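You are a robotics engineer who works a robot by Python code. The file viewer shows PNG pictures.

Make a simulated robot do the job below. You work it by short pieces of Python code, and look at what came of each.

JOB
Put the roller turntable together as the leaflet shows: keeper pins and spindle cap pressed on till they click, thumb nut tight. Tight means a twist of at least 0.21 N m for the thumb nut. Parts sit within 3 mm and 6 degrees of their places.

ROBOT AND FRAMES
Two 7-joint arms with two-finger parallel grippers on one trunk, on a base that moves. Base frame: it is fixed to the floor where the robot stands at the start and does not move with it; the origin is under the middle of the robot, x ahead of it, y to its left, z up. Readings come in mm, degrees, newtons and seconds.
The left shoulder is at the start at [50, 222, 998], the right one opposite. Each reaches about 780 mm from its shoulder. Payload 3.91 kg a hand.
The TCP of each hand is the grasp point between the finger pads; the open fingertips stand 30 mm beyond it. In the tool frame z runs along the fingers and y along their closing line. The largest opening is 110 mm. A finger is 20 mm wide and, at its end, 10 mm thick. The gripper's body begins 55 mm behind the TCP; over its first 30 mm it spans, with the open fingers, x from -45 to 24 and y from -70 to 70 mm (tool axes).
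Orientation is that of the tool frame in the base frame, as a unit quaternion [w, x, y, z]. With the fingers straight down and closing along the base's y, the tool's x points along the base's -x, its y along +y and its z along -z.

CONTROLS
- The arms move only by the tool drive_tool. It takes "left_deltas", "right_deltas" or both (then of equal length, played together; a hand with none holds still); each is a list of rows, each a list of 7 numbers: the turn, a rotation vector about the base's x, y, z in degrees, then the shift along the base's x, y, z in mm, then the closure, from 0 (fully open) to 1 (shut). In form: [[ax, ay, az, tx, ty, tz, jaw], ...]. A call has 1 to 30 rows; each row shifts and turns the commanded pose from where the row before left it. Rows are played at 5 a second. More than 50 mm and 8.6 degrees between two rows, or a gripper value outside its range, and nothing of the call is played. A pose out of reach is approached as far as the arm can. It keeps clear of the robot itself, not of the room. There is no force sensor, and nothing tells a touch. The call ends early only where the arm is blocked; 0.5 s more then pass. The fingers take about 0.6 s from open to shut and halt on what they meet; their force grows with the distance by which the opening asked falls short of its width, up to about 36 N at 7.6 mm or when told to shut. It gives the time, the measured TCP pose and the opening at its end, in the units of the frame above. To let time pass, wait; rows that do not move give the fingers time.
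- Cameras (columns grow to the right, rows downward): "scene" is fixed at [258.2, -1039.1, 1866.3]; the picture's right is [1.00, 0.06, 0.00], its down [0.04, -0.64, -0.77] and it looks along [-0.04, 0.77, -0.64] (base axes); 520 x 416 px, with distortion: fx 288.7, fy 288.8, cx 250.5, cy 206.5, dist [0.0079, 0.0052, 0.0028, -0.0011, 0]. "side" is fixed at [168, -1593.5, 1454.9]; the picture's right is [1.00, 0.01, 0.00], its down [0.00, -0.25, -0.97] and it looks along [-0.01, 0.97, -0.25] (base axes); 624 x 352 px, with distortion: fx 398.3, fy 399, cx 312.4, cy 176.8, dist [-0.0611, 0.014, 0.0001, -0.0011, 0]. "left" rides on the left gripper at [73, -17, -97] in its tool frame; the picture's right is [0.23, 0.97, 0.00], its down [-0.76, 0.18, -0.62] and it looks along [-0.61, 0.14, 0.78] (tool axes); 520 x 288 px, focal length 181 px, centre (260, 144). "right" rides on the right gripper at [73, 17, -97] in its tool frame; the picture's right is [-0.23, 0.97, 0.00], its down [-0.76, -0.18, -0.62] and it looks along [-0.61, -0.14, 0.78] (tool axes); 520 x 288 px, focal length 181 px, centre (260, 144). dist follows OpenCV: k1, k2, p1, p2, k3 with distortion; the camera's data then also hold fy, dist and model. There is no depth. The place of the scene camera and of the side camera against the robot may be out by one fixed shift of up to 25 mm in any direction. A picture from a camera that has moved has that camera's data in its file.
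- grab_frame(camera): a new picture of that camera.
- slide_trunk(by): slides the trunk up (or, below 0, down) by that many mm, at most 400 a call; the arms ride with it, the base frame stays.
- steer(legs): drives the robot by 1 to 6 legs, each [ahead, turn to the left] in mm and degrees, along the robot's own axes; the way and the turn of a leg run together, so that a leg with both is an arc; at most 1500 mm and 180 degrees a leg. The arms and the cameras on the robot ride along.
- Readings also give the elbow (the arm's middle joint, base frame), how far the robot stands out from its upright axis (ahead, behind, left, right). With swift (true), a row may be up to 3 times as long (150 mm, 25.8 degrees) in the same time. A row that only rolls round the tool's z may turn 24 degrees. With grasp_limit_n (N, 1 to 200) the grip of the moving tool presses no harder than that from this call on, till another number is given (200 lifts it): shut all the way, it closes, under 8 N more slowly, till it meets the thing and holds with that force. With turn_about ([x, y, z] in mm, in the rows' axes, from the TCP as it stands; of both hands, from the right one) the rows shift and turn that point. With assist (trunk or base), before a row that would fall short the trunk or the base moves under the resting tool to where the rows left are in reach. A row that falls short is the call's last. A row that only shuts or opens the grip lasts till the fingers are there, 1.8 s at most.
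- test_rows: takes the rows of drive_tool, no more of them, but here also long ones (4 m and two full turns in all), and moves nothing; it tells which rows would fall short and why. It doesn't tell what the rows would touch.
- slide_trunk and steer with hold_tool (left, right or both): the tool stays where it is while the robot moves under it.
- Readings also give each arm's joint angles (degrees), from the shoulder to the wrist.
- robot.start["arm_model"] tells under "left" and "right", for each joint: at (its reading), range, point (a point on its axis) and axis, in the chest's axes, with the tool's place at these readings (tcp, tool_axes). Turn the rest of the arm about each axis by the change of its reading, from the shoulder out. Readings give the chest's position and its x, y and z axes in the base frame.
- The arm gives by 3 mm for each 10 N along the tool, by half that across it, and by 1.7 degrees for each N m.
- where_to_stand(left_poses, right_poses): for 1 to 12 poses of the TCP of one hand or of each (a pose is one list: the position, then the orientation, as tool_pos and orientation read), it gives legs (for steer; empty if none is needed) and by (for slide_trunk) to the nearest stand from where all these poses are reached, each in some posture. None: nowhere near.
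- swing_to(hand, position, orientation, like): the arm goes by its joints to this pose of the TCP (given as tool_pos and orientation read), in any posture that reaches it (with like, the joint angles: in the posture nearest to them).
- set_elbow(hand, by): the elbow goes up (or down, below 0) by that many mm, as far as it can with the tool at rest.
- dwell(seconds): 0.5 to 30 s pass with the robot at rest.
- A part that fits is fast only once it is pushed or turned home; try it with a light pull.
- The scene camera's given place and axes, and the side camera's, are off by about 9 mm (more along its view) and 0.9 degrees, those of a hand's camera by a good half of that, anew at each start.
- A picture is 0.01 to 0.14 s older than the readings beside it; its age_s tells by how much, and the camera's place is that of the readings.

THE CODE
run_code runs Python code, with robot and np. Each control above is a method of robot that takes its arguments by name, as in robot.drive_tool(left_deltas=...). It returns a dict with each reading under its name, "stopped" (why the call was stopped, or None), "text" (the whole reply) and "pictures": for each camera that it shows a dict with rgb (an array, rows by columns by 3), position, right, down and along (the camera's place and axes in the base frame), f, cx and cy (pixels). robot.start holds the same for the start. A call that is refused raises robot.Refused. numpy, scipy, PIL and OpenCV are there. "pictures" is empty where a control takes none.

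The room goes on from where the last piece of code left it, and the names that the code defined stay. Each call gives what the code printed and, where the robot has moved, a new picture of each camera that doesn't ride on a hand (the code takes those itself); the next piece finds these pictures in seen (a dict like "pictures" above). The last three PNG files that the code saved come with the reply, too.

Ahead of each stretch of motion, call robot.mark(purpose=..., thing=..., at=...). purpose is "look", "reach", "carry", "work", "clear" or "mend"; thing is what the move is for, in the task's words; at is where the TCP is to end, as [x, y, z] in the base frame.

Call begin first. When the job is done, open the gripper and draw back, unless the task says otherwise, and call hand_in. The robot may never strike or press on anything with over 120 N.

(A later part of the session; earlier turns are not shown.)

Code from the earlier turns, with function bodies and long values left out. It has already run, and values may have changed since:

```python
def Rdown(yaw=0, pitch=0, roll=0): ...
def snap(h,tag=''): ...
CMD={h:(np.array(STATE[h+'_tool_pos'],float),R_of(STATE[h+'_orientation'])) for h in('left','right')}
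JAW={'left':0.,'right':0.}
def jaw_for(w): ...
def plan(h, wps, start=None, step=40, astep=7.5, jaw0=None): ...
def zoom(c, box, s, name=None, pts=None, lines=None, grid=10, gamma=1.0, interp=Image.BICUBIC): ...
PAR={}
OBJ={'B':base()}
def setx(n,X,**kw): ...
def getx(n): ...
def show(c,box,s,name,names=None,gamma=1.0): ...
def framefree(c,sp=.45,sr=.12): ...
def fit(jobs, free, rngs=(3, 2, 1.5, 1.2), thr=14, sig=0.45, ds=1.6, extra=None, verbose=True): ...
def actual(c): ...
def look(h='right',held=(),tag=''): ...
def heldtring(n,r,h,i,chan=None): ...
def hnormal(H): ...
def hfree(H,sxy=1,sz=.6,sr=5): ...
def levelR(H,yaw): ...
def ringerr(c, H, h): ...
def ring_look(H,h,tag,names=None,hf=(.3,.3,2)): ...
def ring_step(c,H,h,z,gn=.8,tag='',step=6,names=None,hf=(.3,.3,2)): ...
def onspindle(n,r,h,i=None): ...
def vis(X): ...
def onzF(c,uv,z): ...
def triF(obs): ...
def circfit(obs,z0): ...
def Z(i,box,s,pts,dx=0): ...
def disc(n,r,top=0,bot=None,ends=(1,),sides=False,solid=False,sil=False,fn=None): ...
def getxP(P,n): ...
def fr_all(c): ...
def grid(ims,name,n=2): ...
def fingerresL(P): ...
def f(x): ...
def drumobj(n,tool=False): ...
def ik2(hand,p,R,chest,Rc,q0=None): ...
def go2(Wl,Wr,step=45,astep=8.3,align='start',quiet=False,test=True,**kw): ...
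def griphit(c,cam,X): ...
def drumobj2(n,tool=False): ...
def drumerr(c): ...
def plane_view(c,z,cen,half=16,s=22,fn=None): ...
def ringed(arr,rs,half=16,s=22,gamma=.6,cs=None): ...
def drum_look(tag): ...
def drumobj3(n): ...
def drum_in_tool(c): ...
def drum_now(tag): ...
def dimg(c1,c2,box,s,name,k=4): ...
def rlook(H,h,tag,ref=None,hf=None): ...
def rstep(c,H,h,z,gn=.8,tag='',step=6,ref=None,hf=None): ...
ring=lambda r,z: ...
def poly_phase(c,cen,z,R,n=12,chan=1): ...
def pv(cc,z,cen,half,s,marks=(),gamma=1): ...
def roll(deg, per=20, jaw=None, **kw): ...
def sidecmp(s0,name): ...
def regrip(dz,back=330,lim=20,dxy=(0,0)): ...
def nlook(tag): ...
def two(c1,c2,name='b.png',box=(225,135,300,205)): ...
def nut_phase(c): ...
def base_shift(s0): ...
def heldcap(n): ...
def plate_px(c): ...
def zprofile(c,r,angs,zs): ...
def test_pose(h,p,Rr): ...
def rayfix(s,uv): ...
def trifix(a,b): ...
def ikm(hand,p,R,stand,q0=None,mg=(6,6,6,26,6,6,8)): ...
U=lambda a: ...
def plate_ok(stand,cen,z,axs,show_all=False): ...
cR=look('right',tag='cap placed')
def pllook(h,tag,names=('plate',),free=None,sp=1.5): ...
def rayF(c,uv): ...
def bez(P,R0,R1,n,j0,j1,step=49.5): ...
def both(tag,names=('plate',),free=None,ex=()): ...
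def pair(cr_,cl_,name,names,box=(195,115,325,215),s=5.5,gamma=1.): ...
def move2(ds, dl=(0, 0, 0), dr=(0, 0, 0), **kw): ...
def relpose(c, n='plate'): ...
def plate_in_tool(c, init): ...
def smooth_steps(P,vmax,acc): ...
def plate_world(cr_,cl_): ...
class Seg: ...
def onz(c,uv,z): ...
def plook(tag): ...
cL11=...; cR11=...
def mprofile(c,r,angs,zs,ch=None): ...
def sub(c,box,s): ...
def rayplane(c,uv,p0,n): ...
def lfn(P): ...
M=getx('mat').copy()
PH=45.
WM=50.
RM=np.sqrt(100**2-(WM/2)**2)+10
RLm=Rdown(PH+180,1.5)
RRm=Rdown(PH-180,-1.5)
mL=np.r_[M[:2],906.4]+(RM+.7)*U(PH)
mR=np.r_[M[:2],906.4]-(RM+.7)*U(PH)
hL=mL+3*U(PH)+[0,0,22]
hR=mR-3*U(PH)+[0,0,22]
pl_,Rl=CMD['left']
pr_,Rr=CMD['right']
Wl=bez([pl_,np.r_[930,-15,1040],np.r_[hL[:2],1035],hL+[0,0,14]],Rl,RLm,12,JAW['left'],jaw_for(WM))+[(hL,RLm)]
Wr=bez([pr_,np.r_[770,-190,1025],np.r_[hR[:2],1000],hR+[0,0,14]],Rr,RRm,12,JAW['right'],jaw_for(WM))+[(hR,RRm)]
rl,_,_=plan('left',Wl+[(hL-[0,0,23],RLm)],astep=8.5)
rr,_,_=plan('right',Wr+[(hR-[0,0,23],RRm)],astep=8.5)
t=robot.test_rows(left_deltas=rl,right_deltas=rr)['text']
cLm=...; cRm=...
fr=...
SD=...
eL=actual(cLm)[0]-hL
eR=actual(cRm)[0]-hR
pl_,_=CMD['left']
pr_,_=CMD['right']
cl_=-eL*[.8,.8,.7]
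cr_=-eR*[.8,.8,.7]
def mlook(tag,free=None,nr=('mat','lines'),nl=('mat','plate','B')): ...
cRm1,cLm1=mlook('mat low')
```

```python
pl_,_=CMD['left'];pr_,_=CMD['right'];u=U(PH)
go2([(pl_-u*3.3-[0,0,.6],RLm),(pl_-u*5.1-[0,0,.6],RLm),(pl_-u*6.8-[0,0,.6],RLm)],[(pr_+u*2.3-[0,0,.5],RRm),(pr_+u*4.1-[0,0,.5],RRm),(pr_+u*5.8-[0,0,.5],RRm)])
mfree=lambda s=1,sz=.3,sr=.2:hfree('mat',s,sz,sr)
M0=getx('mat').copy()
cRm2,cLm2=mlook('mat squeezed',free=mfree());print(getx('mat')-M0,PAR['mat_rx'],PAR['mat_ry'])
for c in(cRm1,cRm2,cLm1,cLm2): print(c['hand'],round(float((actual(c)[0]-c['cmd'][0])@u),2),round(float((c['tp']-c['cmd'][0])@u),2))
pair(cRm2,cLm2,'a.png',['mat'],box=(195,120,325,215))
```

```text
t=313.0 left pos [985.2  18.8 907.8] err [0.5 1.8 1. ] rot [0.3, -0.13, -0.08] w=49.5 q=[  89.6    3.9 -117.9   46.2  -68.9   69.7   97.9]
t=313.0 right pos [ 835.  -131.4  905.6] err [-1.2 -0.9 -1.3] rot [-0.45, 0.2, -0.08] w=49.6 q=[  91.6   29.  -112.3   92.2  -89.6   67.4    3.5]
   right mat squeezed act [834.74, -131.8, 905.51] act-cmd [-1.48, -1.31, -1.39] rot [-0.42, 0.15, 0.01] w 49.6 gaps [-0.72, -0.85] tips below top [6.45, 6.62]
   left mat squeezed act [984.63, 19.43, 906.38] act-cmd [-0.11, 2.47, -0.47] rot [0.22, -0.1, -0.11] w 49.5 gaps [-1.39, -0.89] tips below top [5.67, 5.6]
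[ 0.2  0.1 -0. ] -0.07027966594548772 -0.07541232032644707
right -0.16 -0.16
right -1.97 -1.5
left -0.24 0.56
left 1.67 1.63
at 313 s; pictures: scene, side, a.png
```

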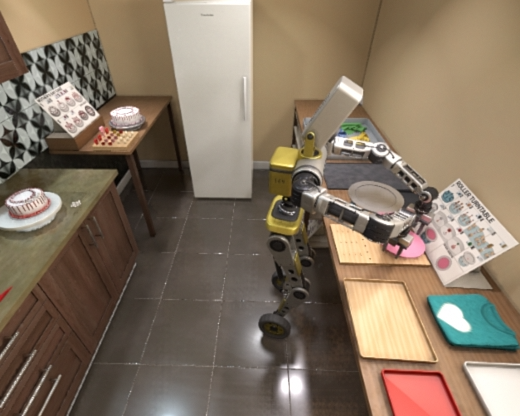

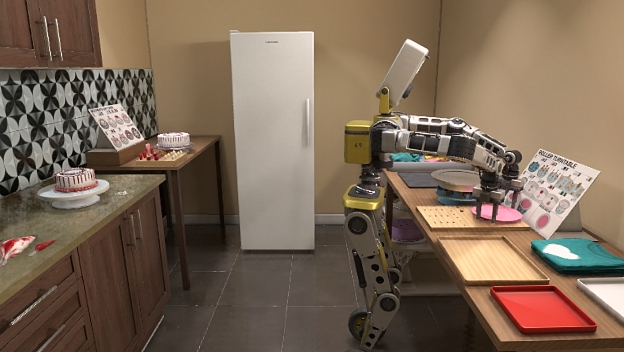

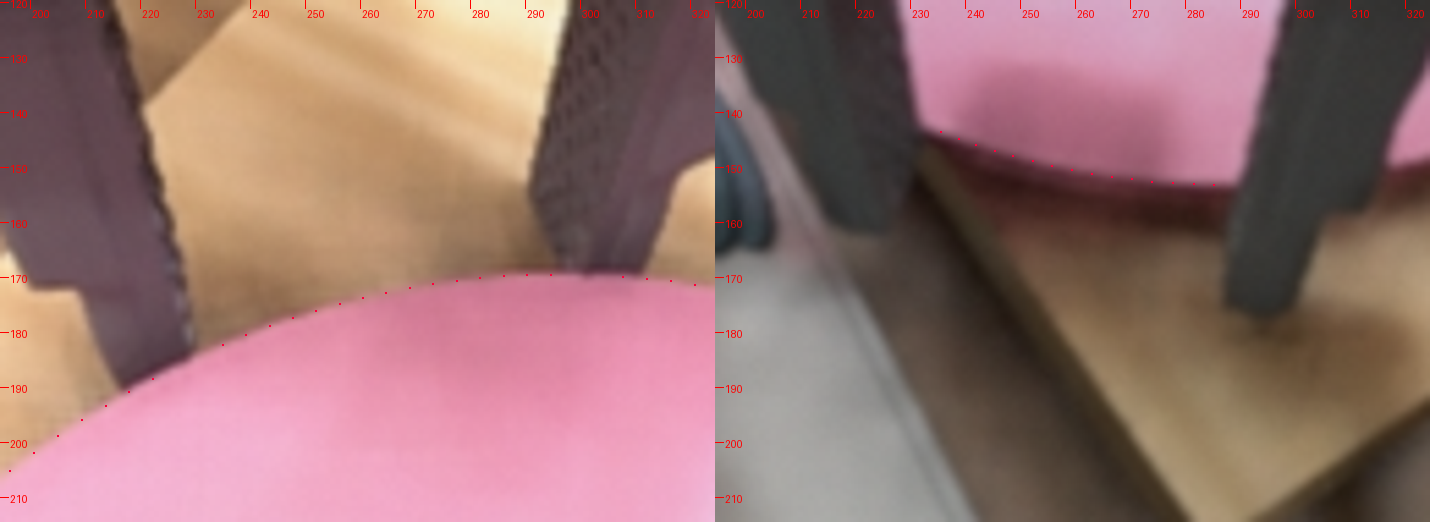

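```python
robot.mark(purpose='carry',thing='mat',at=(np.r_[832,171,1006]-RM*U(PH)).round(1).tolist())
move2([[0,0,0],[0,0,1.5],[-.3,-.8,3],[-.7,-1.7,4],[-.5,-1.5,2.5]],dl=-u*1.3,dr=u*1.3)
setx('mat',getx('mat')+[-1.5,-4,10.5])
cRm3,cLm3=mlook('mat lifted',free=mfree(2,3,1),nr=('mat','lines'));print(getx('mat')-M0,PAR['mat_rx'],PAR['mat_ry'])
for c in(cRm3,cLm3): print(c['hand'],round(float((actual(c)[0]-c['cmd'][0])@u),2),round(float((c['tp']-c['cmd'][0])@u),2))
pair(cRm3,cLm3,'a.png',['mat'],box=(195,120,325,215))
dimg(cRm2,cRm3,(120,140,500,288),3.5,'b.png')
```

```text
t=314.2 left pos [983.4  15.5 917. ] err [ 1.1  3.5 -0.8] rot [0.44, -0.45, 0.03] w=49.5 q=[  90.8    3.6 -117.7   46.9  -68.8   70.6   98.8]
t=314.2 right pos [ 833.5 -135.4  916.5] err [-2.1 -1.8 -1.4] rot [-0.54, 0.41, -0.08] w=49.6 q=[  92.8   29.9 -111.8   93.   -88.7   68.6    3. ]
   right mat lifted act [833.48, -135.13, 916.24] act-cmd [-2.15, -1.56, -1.67] rot [-0.55, 0.4, 0.03] w 49.6 gaps [-0.93, -0.9] tips below top [6.12, 6.21]
   left mat lifted act [983.18, 15.77, 916.51] act-cmd [0.86, 3.73, -1.33] rot [0.47, -0.35, 0.01] w 49.5 gaps [-1.3, -0.84] tips below top [5.9, 5.84]
[-1.  -3.6 10.3] -0.025233080922503977 0.28771991996987695
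right -2.63 -2.8
left 3.25 3.21
at 314 s; pictures: scene, side, a.png, b.png
```

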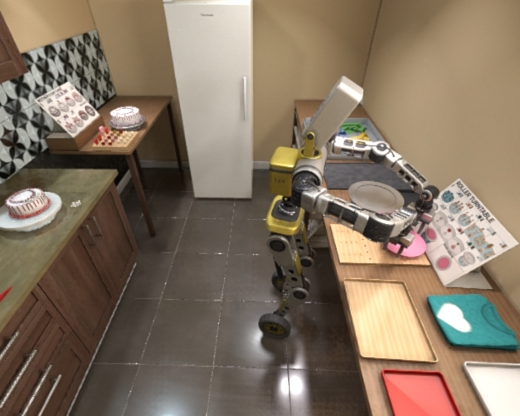

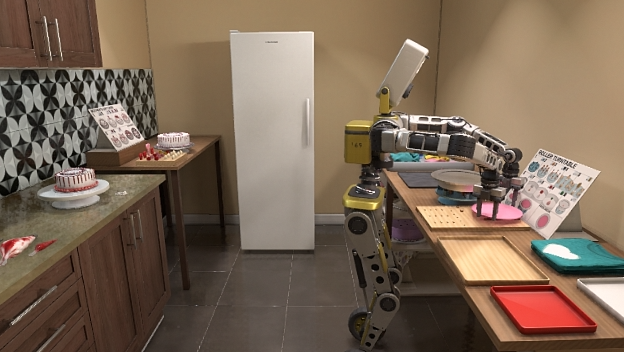

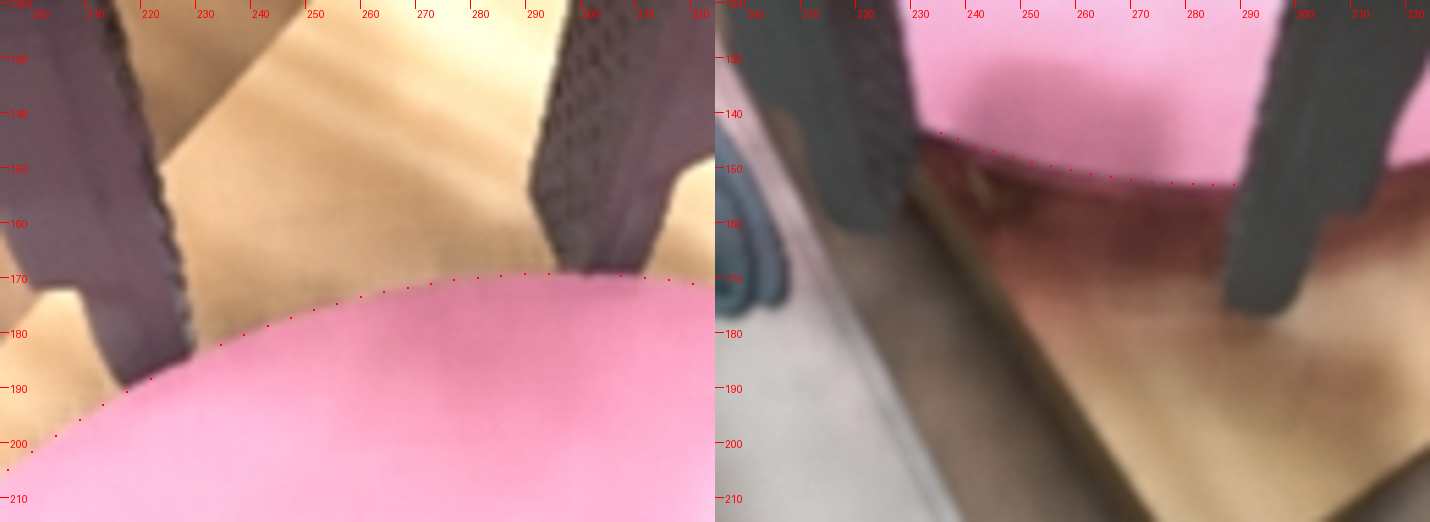

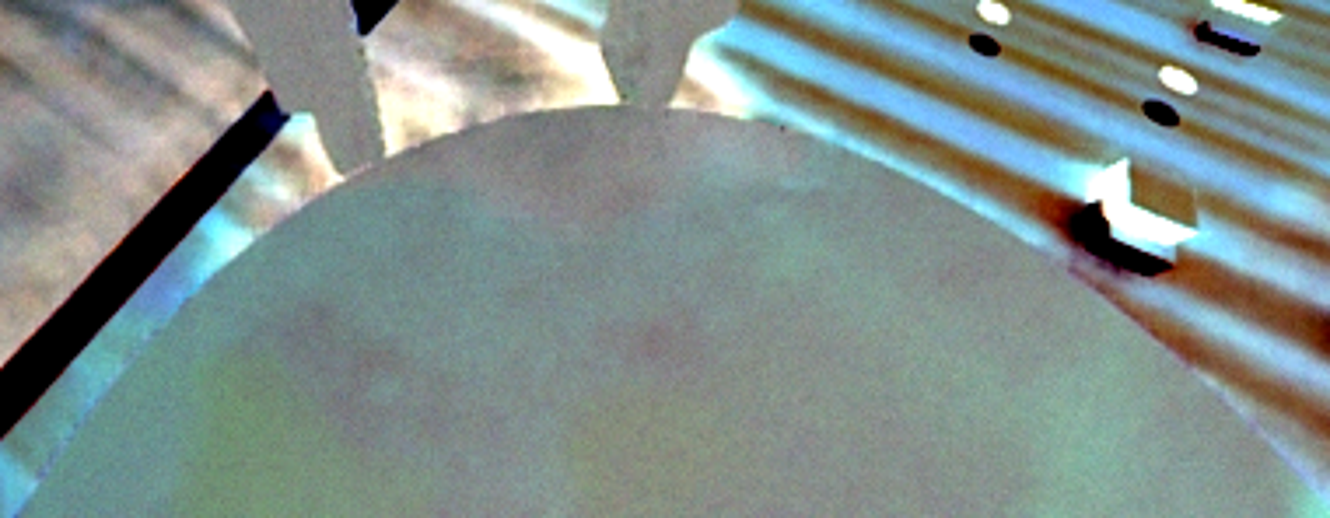

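```python
def path_steps(pts,vmax,acc):
    s=np.r_[0,np.cumsum(np.linalg.norm(np.diff(pts,axis=0),axis=1))];n=2
    while True:
        k=np.arange(n);v=np.minimum(vmax,acc*(np.minimum(k,n-1-k)+.7))
        if v.sum()>=s[-1]: break
        n+=1
    S=np.r_[0,np.cumsum(v*s[-1]/v.sum())];X=np.stack([np.interp(S,s,pts[:,k]) for k in range(3)],1);return np.diff(X,axis=0)
def bzp(P,n=60):
    t=np.linspace(0,1,n)[:,None];Q=[np.repeat(np.array(p,float)[None],n,0) for p in P]
    while len(Q)>1: Q=[(1-t)*a+t*b for a,b in zip(Q[:-1],Q[1:])]
    return Q[0]
P0=getx('mat').copy();PT=np.r_[getx('plate')[:2],994.]
A=np.r_[P0[:2]+[-2,-11],968];B_=np.r_[A[:2]+[-13,42],1006]
pts=np.vstack([bzp([P0,np.r_[A[:2],915],A]),bzp([A,np.r_[A[:2],1006],B_])[1:],bzp([B_,np.r_[PT[:2]+[8,-25],1006],PT])[1:]])
ds=path_steps(pts,18,4.5);X=P0+np.cumsum(ds,0);gap=np.linalg.norm((X-getx('plate'))[:,:2],axis=1)-235.8
print(len(ds),[(round(z),round(g)) for z,g in zip(X[:,2],gap)])
assert all((g>8)|(z-6>986) for z,g in zip(X[:,2],gap))
move2(ds)
setx('mat',PT)
cRm4=look('right',tag='mat over plate');cLm4=look('left',tag='mat over plate')
show(cRm4,(0,0,520,288),2.6,'a.png',names=['mat','plate']);show(cLm4,(0,0,520,288),2.6,'b.png',names=['mat','plate'])
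```

```text
24 [(895, 10), (902, 12), (913, 15), (929, 17), (946, 18), (964, 18), (981, 17), (996, 8), (1004, -7), (1006, -24), (1006, -42), (1006, -59), (1006, -76), (1006, -94), (1005, -111), (1005, -129), (1004, -146), (1003, -163), (1002, -181), (1001, -198), (999, -214), (997, -226), (995, -233), (994, -236)]
t=319.4 left pos [ 905.9  245.3 1019.4] err [ 1.3  1.5 -0.6] rot [0.48, -0.56, 0.03] w=49.7 q=[ 117.5   53.1 -124.1  104.5  -76.1   75.   104. ]
t=319.4 right pos [ 755.5   95.6 1017.3] err [-2.4 -2.6 -2.8] rot [-0.8, 0.43, 0.02] w=49.9 q=[ 105.1   -0.5 -102.2   99.   -77.1   75.4   36.9]
at 319 s; pictures: scene, side, a.png, b.png
```

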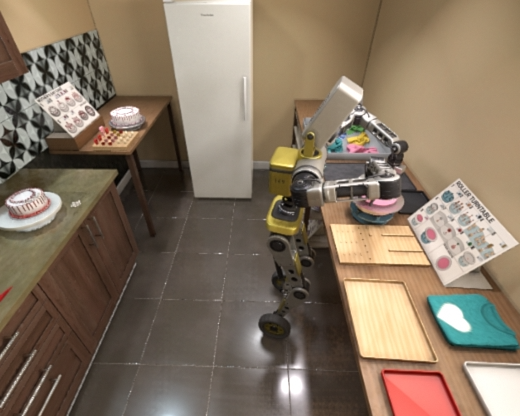

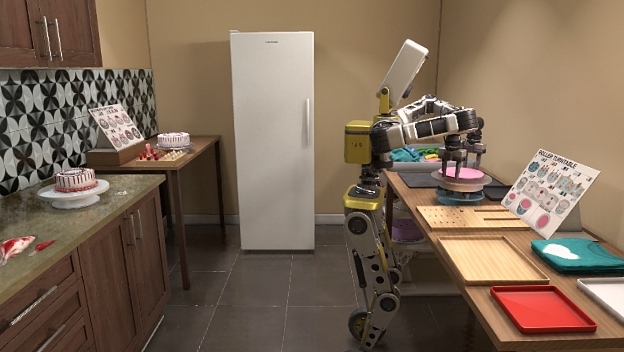

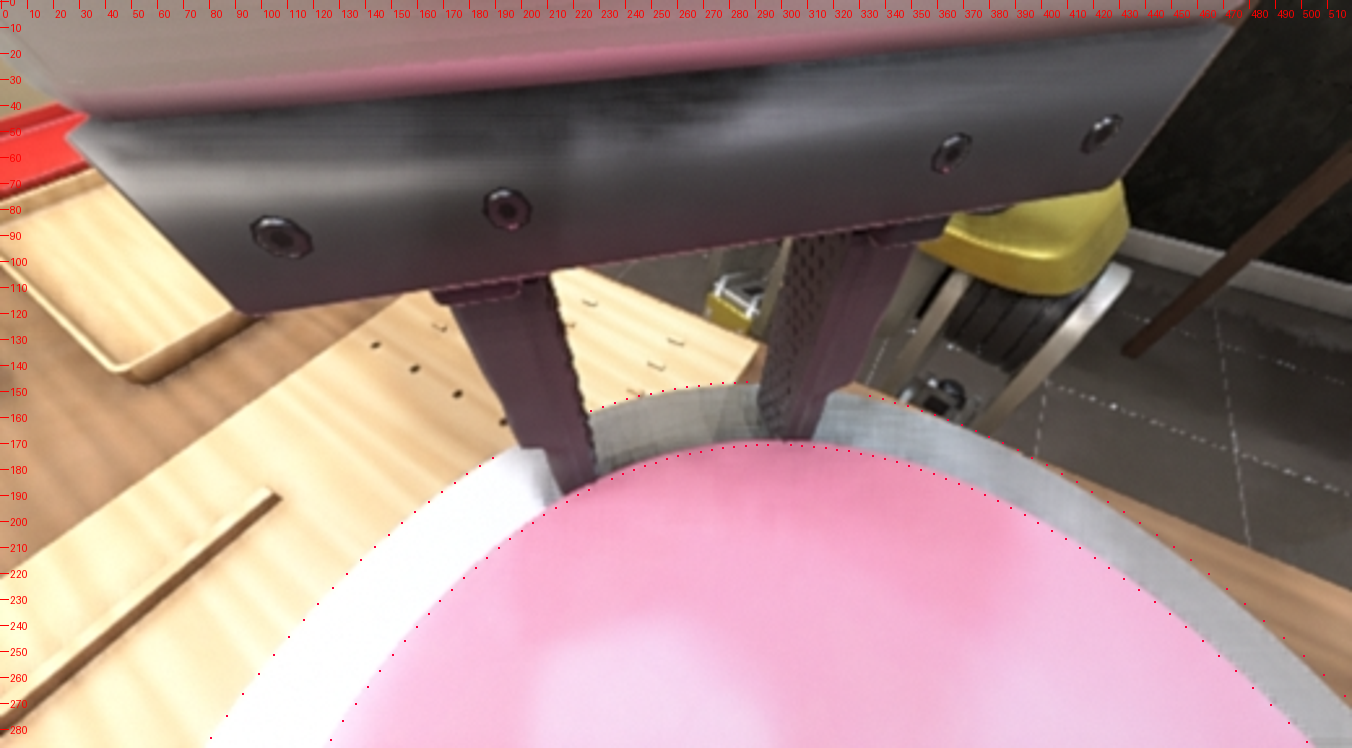

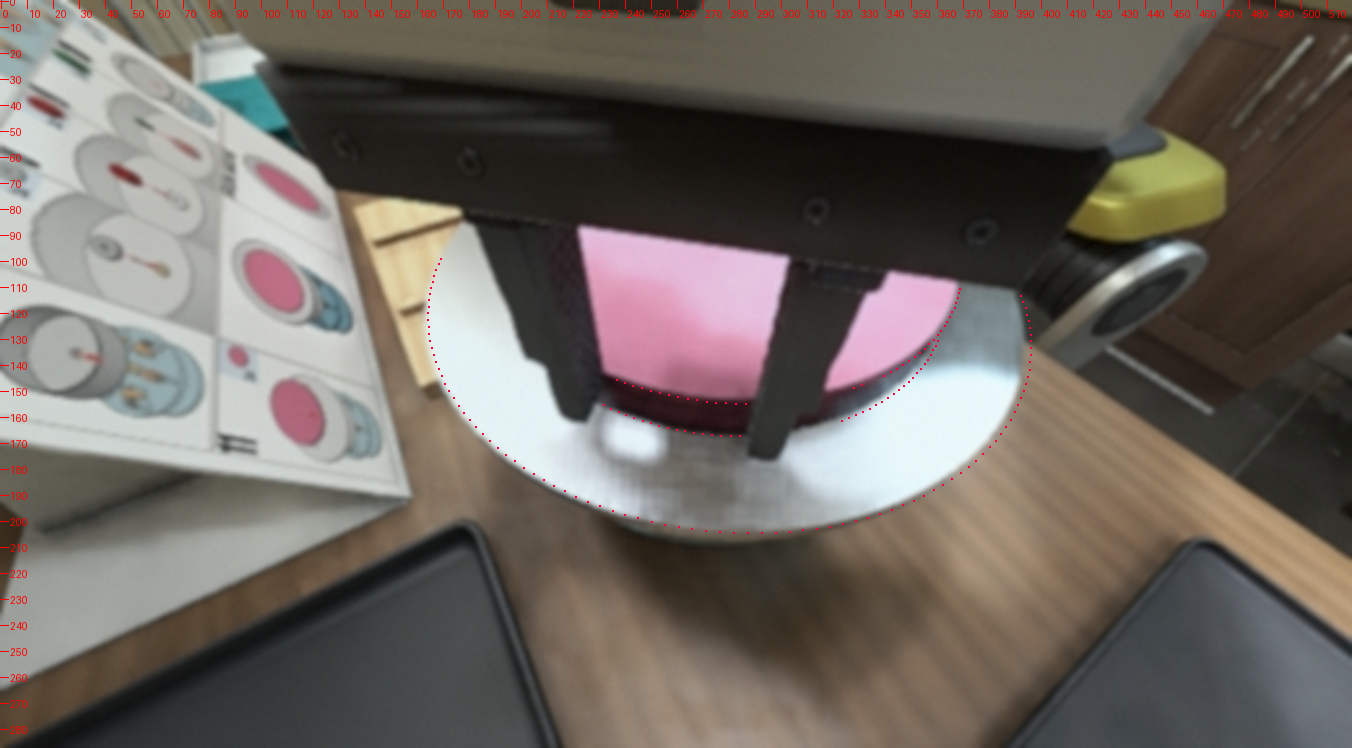

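```python
def mfit(cr_,cl_,sz=2,extra={}):
    fr={**framefree(cr_,1.,.15),**framefree(cl_,1.,.15),**hfree('mat',3,sz,.7),**extra}
    SD=fit([(cr_,['mat','plate']),(cl_,['mat','plate'])],fr,rngs=(3,2,1.5,1.2),thr=8,ds=1.0,verbose=False)
    print('mat-plate',(getx('mat')-getx('plate')).round(2).tolist(),'sd',[round(float(SD['mat_'+k]),2) for k in'xyz'],'tilt',round(PAR['mat_rx'],2),round(PAR['mat_ry'],2))
    for c,sg in((cr_,-1),(cl_,1)):
        pa,Ra=actual(c);w=c['w']/2;xs=10 if sg<0 else -10
        T=pa+Ra.apply([[xs,w,28],[xs,-w,28]]);tip=(pa+Ra.apply([[xs,w,30.7],[xs,-w,30.7]]))[:,2]
        print('  ',c['hand'],'act',pa.round(2).tolist(),'act-read',(pa-c['tp']).round(1).tolist(),'act-cmd',(pa-c['cmd'][0]).round(2).tolist(),'gaps',(np.linalg.norm((T-getx('mat'))[:,:2],axis=1)-100).round(2).tolist(),'tips below mat top',(PAR['mat_z']-tip).round(2).tolist(),'above plate',(tip-PAR['plate_z']).round(2).tolist())
    return SD
mfit(cRm4,cLm4)
show(cRm4,(70,120,520,288),3,'a.png',names=['mat','plate']);show(cLm4,(150,80,410,220),5,'b.png',names=['mat','plate'])
```

```text
mat-plate [-1.7, 0.01, 18.63] sd [0.44, 0.23, 0.53] tilt -0.15 0.32
   right act [754.17, 96.23, 1018.78] act-read [-1.3, 0.6, 1.5] act-cmd [-3.76, -1.93, -1.28] gaps [-0.56, -0.67] tips below mat top [6.4, 6.62] above plate [12.23, 12.01]
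   left act [904.12, 247.3, 1020.1] act-read [-1.8, 2.0, 0.7] act-cmd [-0.5, 3.54, 0.1] gaps [-1.04, -0.67] tips below mat top [5.17, 5.2] above plate [13.46, 13.44]
at 319 s; pictures: a.png, b.png
```

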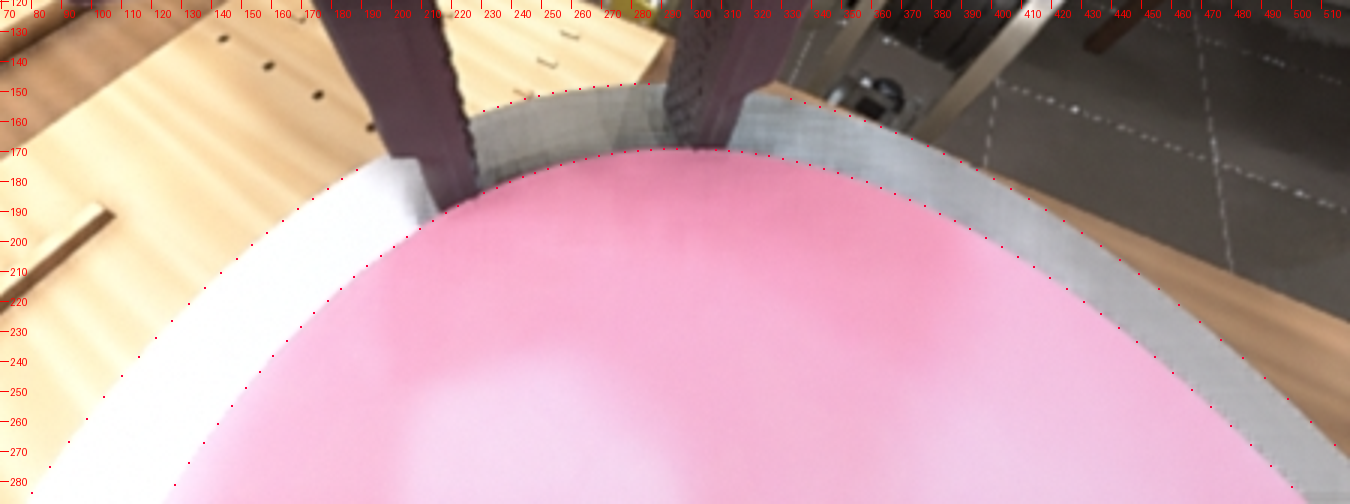

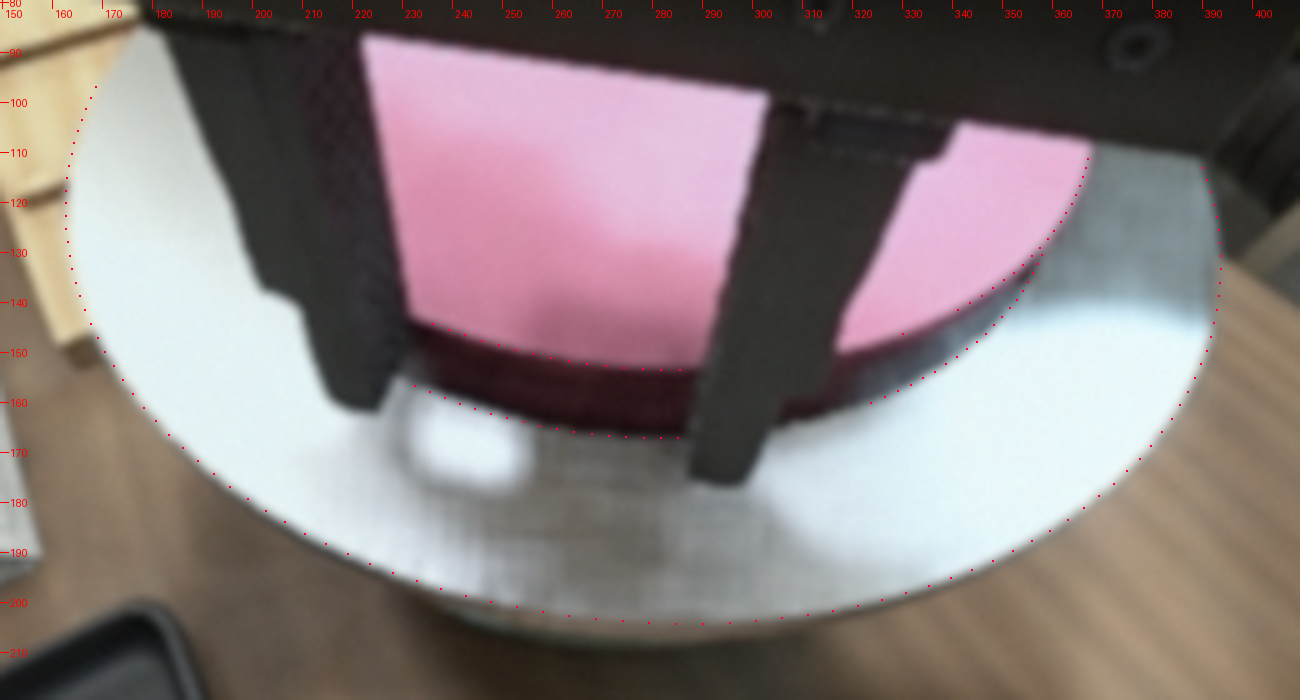

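```python
setx('mat',getx('mat')-getx('plate')+[832.3,170.7,975.1]);setx('plate',[832.3,170.7,975.1]);PAR['plate_rx']=0.;PAR['plate_ry']=0.
dd=np.array([[.7,0,-2],[.7,0,-3.5],[0,0,-3],[0,0,-1.7]]);move2(dd,dl=(0,0,-1.0),quiet=True)
setx('mat',getx('mat')+dd.sum(0)-[0,0,.5])
cRm5=look('right',tag='mat low');cLm5=look('left',tag='mat low');mfit(cRm5,cLm5)
show(cRm5,(70,120,520,288),3,'a.png',names=['mat','plate']);show(cLm5,(150,80,410,220),5,'b.png',names=['mat','plate'])
```

```text
mat-plate [-0.2, 0.56, 8.62] sd [0.43, 0.23, 0.5] tilt -0.56 0.57
   right act [757.09, 95.68, 1008.51] act-read [-0.8, -1.0, 0.4] act-cmd [-2.25, -2.48, -1.35] gaps [-0.5, -0.67] tips below mat top [5.72, 5.92] above plate [2.9, 2.7]
   left act [906.52, 246.98, 1008.44] act-read [-0.3, 0.3, -1.3] act-cmd [0.5, 3.22, -0.36] gaps [-1.15, -0.72] tips below mat top [5.85, 5.91] above plate [2.77, 2.71]
at 321 s; pictures: scene, side, a.png, b.png
```

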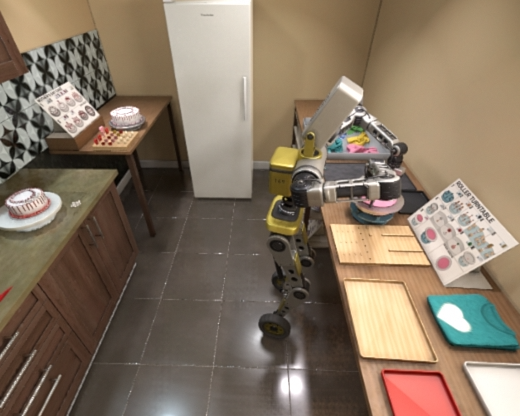

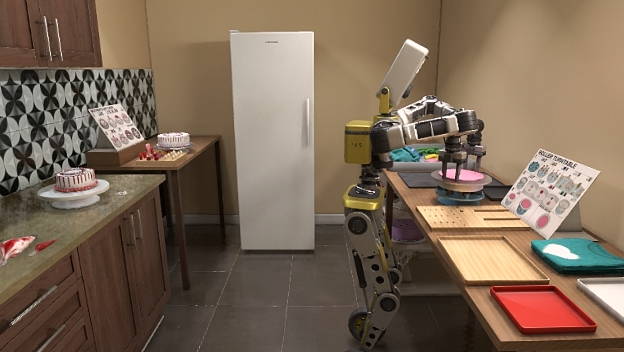

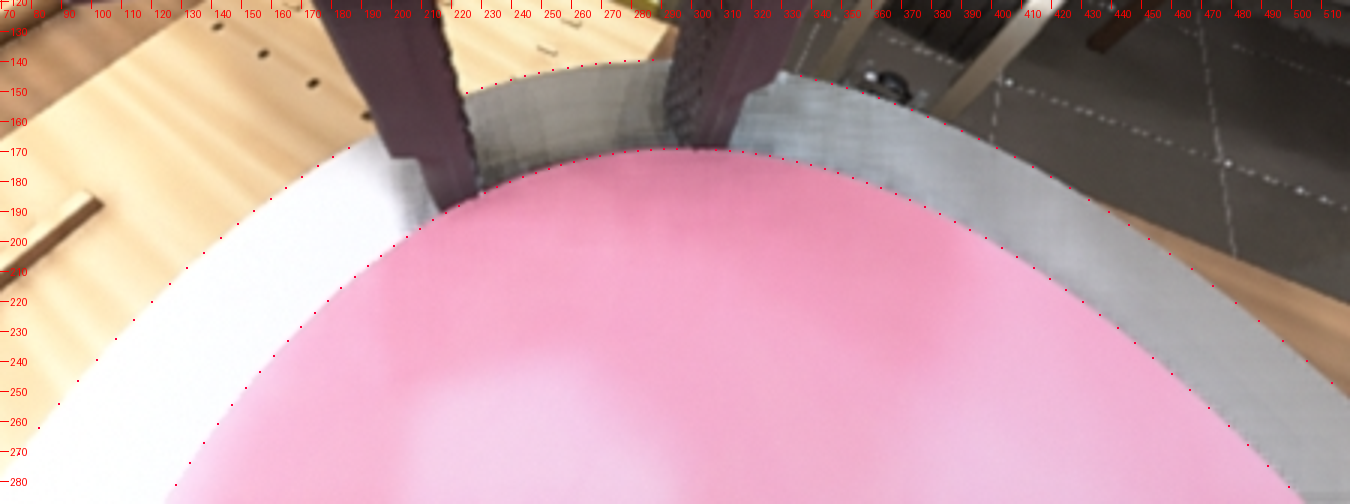

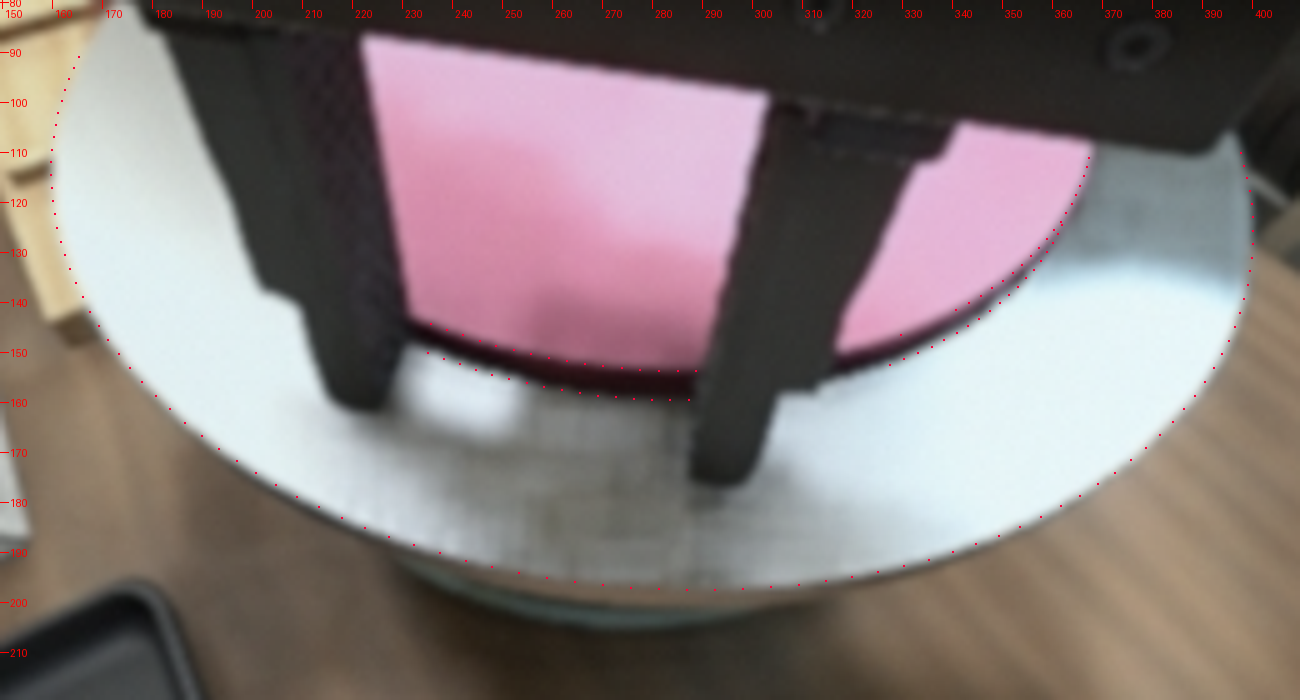

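```python
dd=np.array([[.15,-.45,-1.2],[0,0,-1.2]]);move2(dd,dl=u*1.2,dr=-u*1.2,quiet=True)
setx('mat',getx('mat')+dd.sum(0))
cRm6=look('right',tag='mat at rim');cLm6=look('left',tag='mat at rim');mfit(cRm6,cLm6)
show(cRm6,(70,120,520,288),3,'a.png',names=['mat','plate']);show(cLm6,(150,80,410,220),5,'b.png',names=['mat','plate'])
```

```text
mat-plate [-0.08, -0.17, 6.51] sd [0.44, 0.24, 0.51] tilt -0.63 0.84
   right act [756.61, 95.26, 1006.85] act-read [-1.2, -1.5, -0.2] act-cmd [-2.02, -1.6, -0.6] gaps [-0.57, -0.57] tips below mat top [5.18, 5.42] above plate [1.33, 1.09]
   left act [907.38, 246.09, 1006.25] act-read [-0.1, 0.3, -1.2] act-cmd [0.36, 1.93, -0.15] gaps [-0.78, -0.53] tips below mat top [5.86, 5.94] above plate [0.65, 0.57]
at 321 s; pictures: scene, side, a.png, b.png
```

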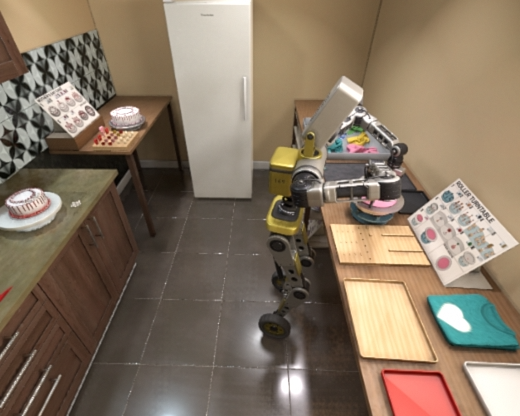

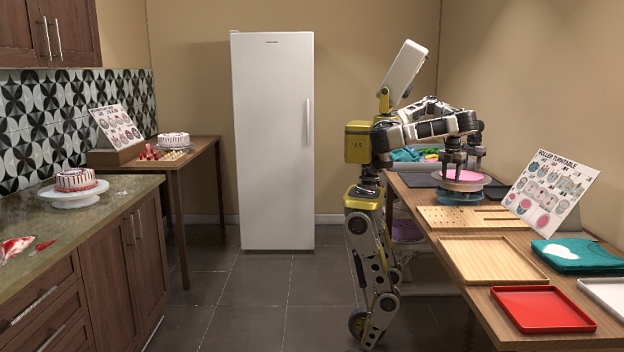

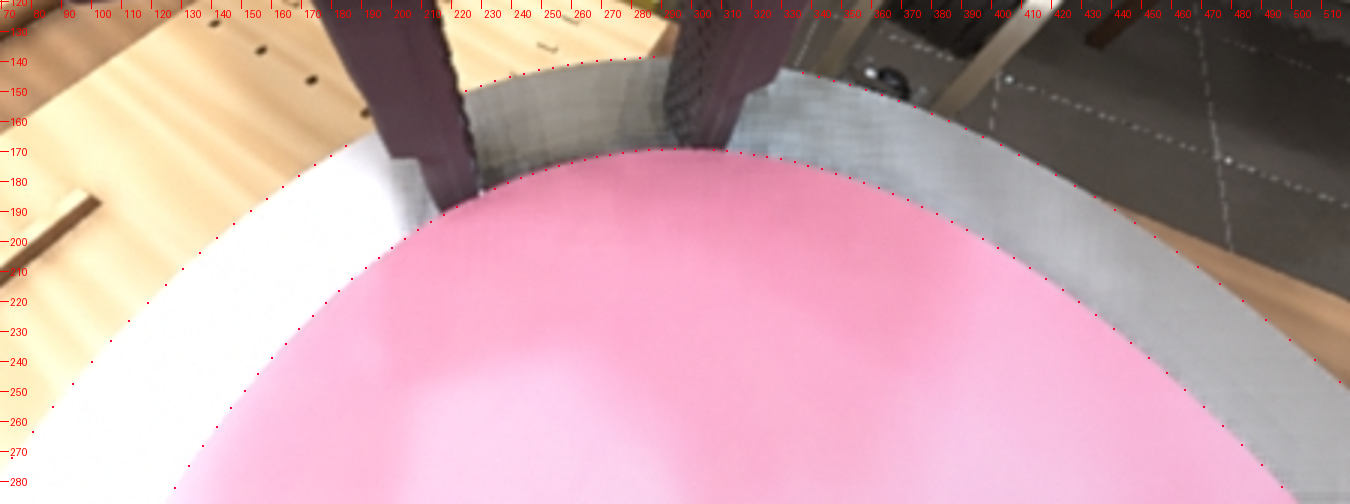

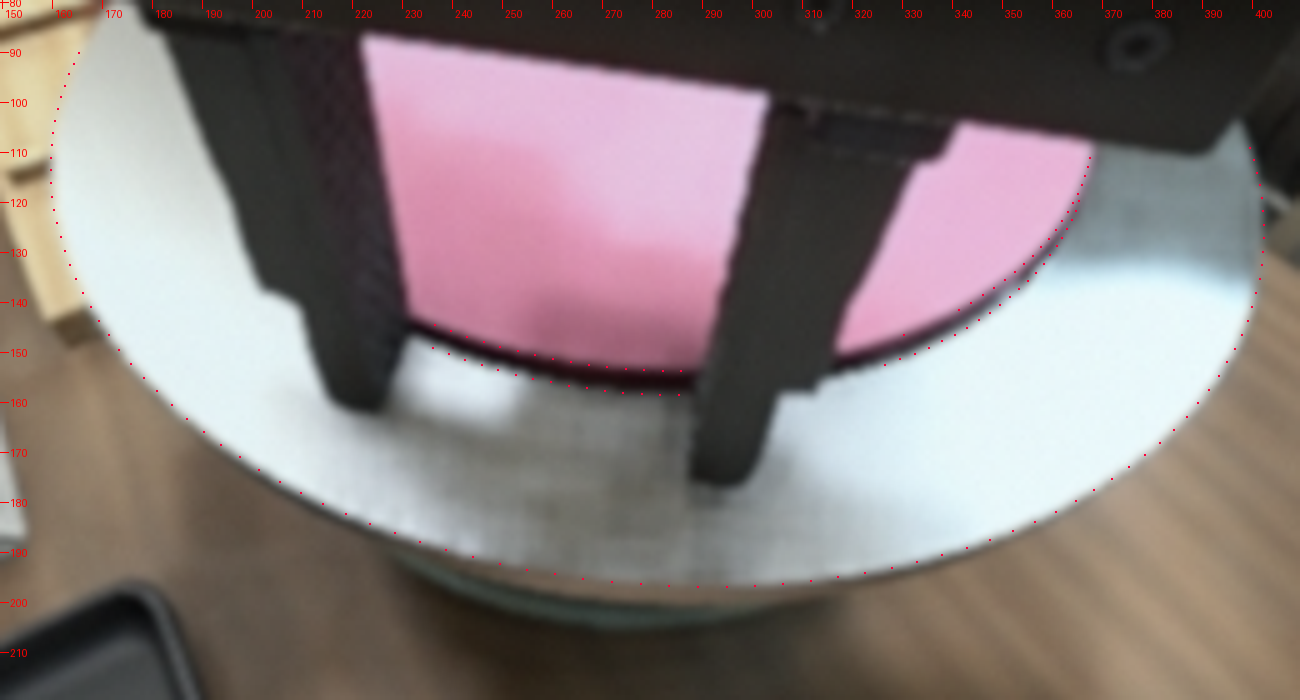

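```python
pl_,_=CMD['left'];pr_,_=CMD['right']
robot.mark(purpose='clear',thing='mat',at=(pr_-u*14+[0,0,22]).round(1).tolist())
S=[(1.2,-.2),(2.4,-.2),(3.6,-.2),(6,0),(10,6),(14,22)]
go2([(pl_+u*a+[0,0,z],RLm) for a,z in S],[(pr_-u*a+[0,0,z],RRm) for a,z in S])
setx('mat',getx('plate')+[0,0,1]);PAR['mat_rx']=0.;PAR['mat_ry']=0.
cRm7=look('right',tag='mat placed');cLm7=look('left',tag='mat placed')
o=OBJ['plate'][1];o.wt=0.
mfit(cRm7,cLm7,sz=3)
show(cRm7,(70,120,520,288),3,'a.png',names=['mat','plate']);zoom(cLm7,(150,80,410,220),5,'b.png');zoom(snap('side'),(420,140,510,210),14,'c.png')
```

```text
t=322.8 left pos [ 913.6  255.2 1029.4] err [-3.3  1.1  1. ] rot [0.0, -0.01, -0.08] w=49.6 q=[ 116.4   54.4 -121.2  101.8  -75.4   78.   101. ]
t=322.8 right pos [ 748.3   87.2 1028.9] err [-0.4  0.2 -0.6] rot [-0.22, -0.08, 0.18] w=49.9 q=[ 106.6    2.  -101.   102.5  -76.7   75.6   38. ]
mat-plate [-0.74, -0.8, 1.02] sd [0.5, 0.26, 0.74] tilt -0.07 0.51
   right act [748.16, 86.73, 1028.94] act-read [-0.1, -0.5, 0.0] act-cmd [-0.57, -0.22, -0.51] gaps [9.85, 10.02] tips below mat top [-22.47, -22.3] above plate [23.49, 23.32]
   left act [914.43, 255.29, 1028.31] act-read [0.8, 0.1, -1.1] act-cmd [-2.49, 1.23, -0.08] gaps [10.7, 11.53] tips below mat top [-21.78, -21.71] above plate [22.8, 22.73]
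at 323 s; pictures: scene, side, a.png, b.png, c.png
```

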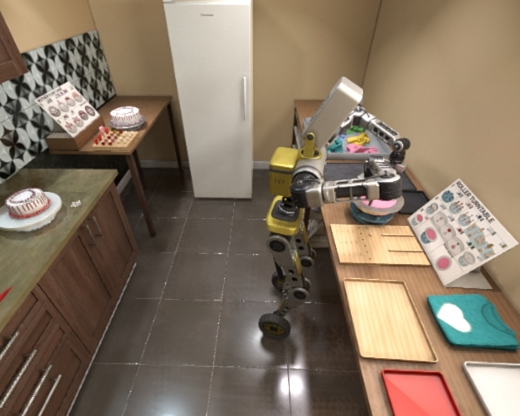

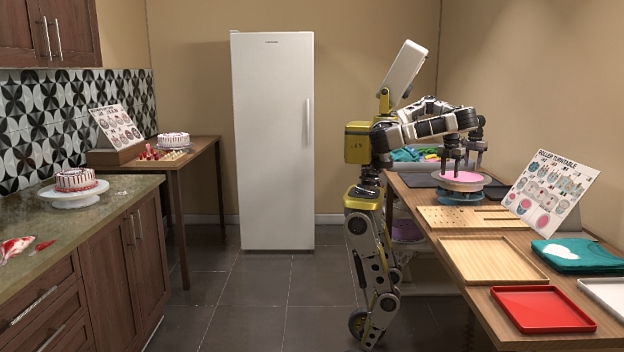

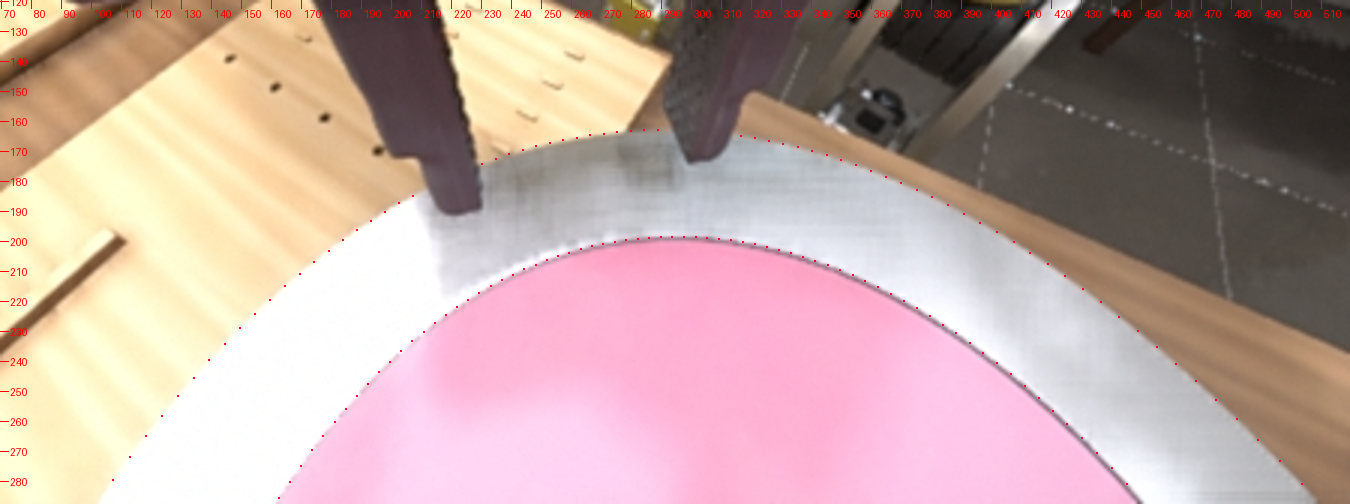

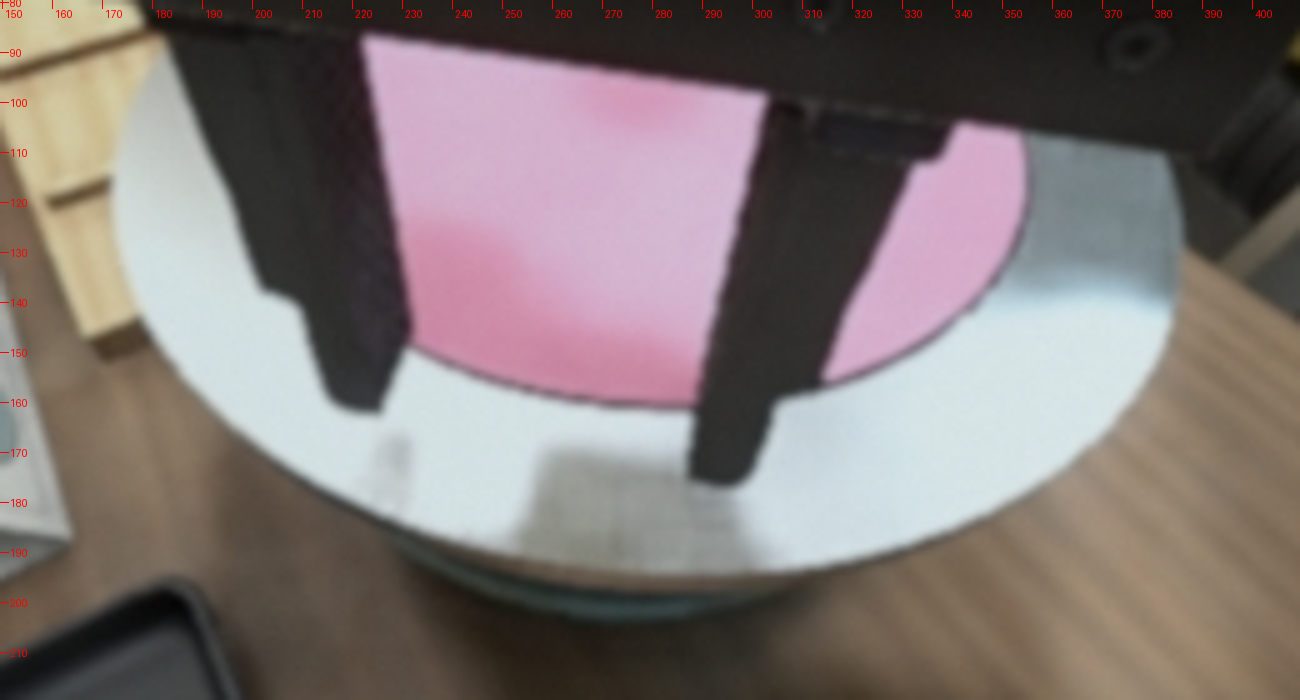

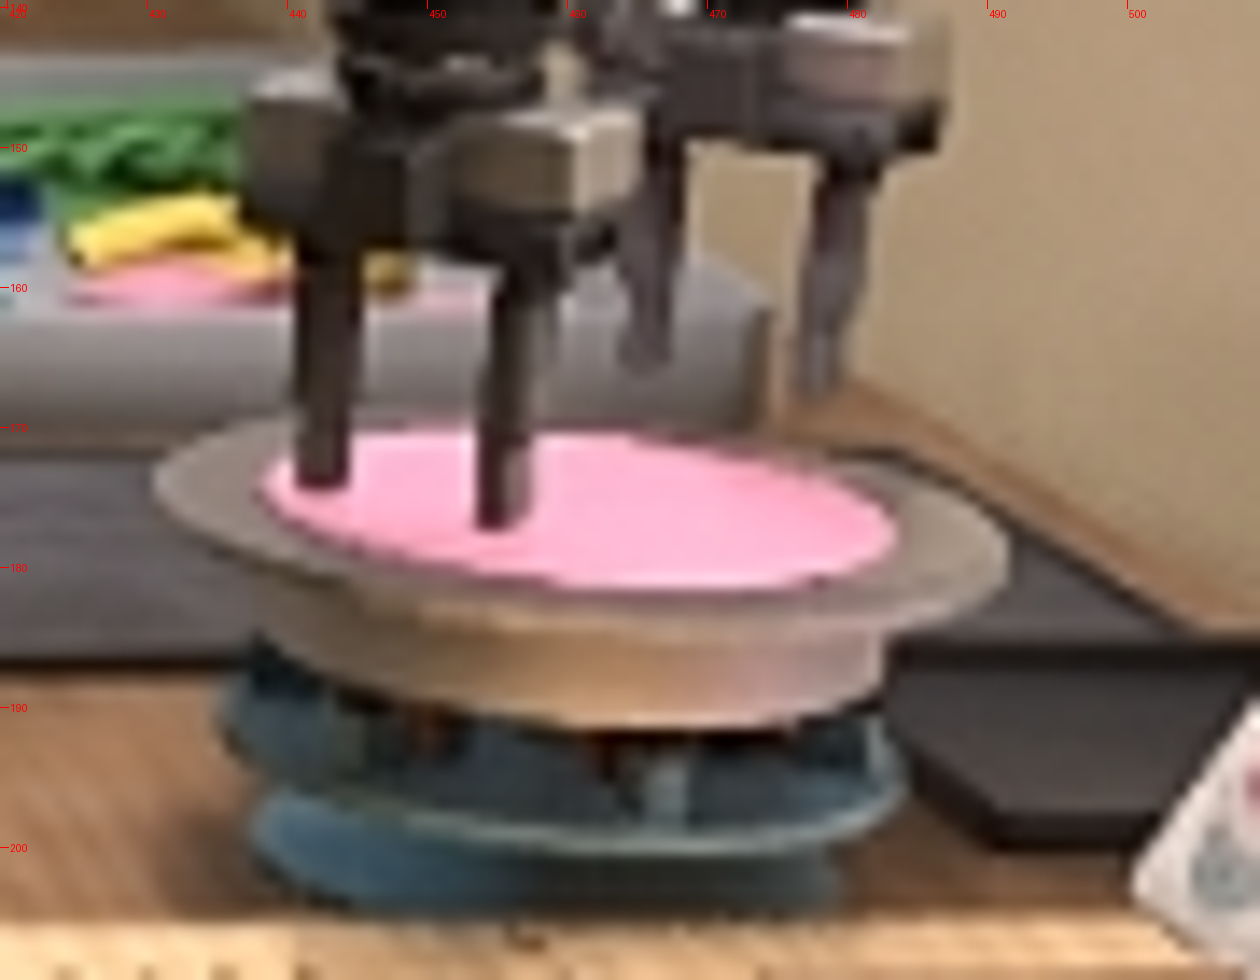

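```python
pl_,_=CMD['left'];pr_,_=CMD['right']
eL_=pl_+[-35,10,135];eR_=pr_+[-50,-150,90]
robot.mark(purpose='clear',thing='turntable',at=eR_.round(1).tolist())
go2(bez([pl_,pl_+[0,5,70],eL_],RLm,RLm,5,JAW['left'],0.),bez([pr_,pr_+[-5,-10,75],eR_],RRm,RRm,5,JAW['right'],0.))
cLf=look('left',tag='final');cRf=look('right',tag='final')
zoom(cLf,(0,0,520,288),2.6,'a.png',grid=50)
fit([(cLf,['plate'])],framefree(cLf,1.,.15),rngs=(3,2,1.5,1.2),thr=8,ds=1.0)
pv(cLf,975.6,getx('plate'),145,3.8).save('b.png')
zoom(snap('scene'),(335,165,415,235),14,'c.png')
```

```text
t=324.3 left pos [ 879.2  264.  1162.9] err [-2.7 -0.1 -0.5] rot [-0.06, -0.16, -0.08] w=109.5 q=[ 130.6   56.9 -112.7  103.2  -65.3   96.7  103. ]
t=324.3 right pos [ 697.1  -62.3 1118.8] err [-1.6  0.7 -0.7] rot [0.34, -0.22, 0.07] w=109.8 q=[115.8  35.2 -93.  123.9 -66.6  86.8  28.3]
n 285 med 0.2
at 324 s; pictures: scene, side, a.png, b.png, c.png
```

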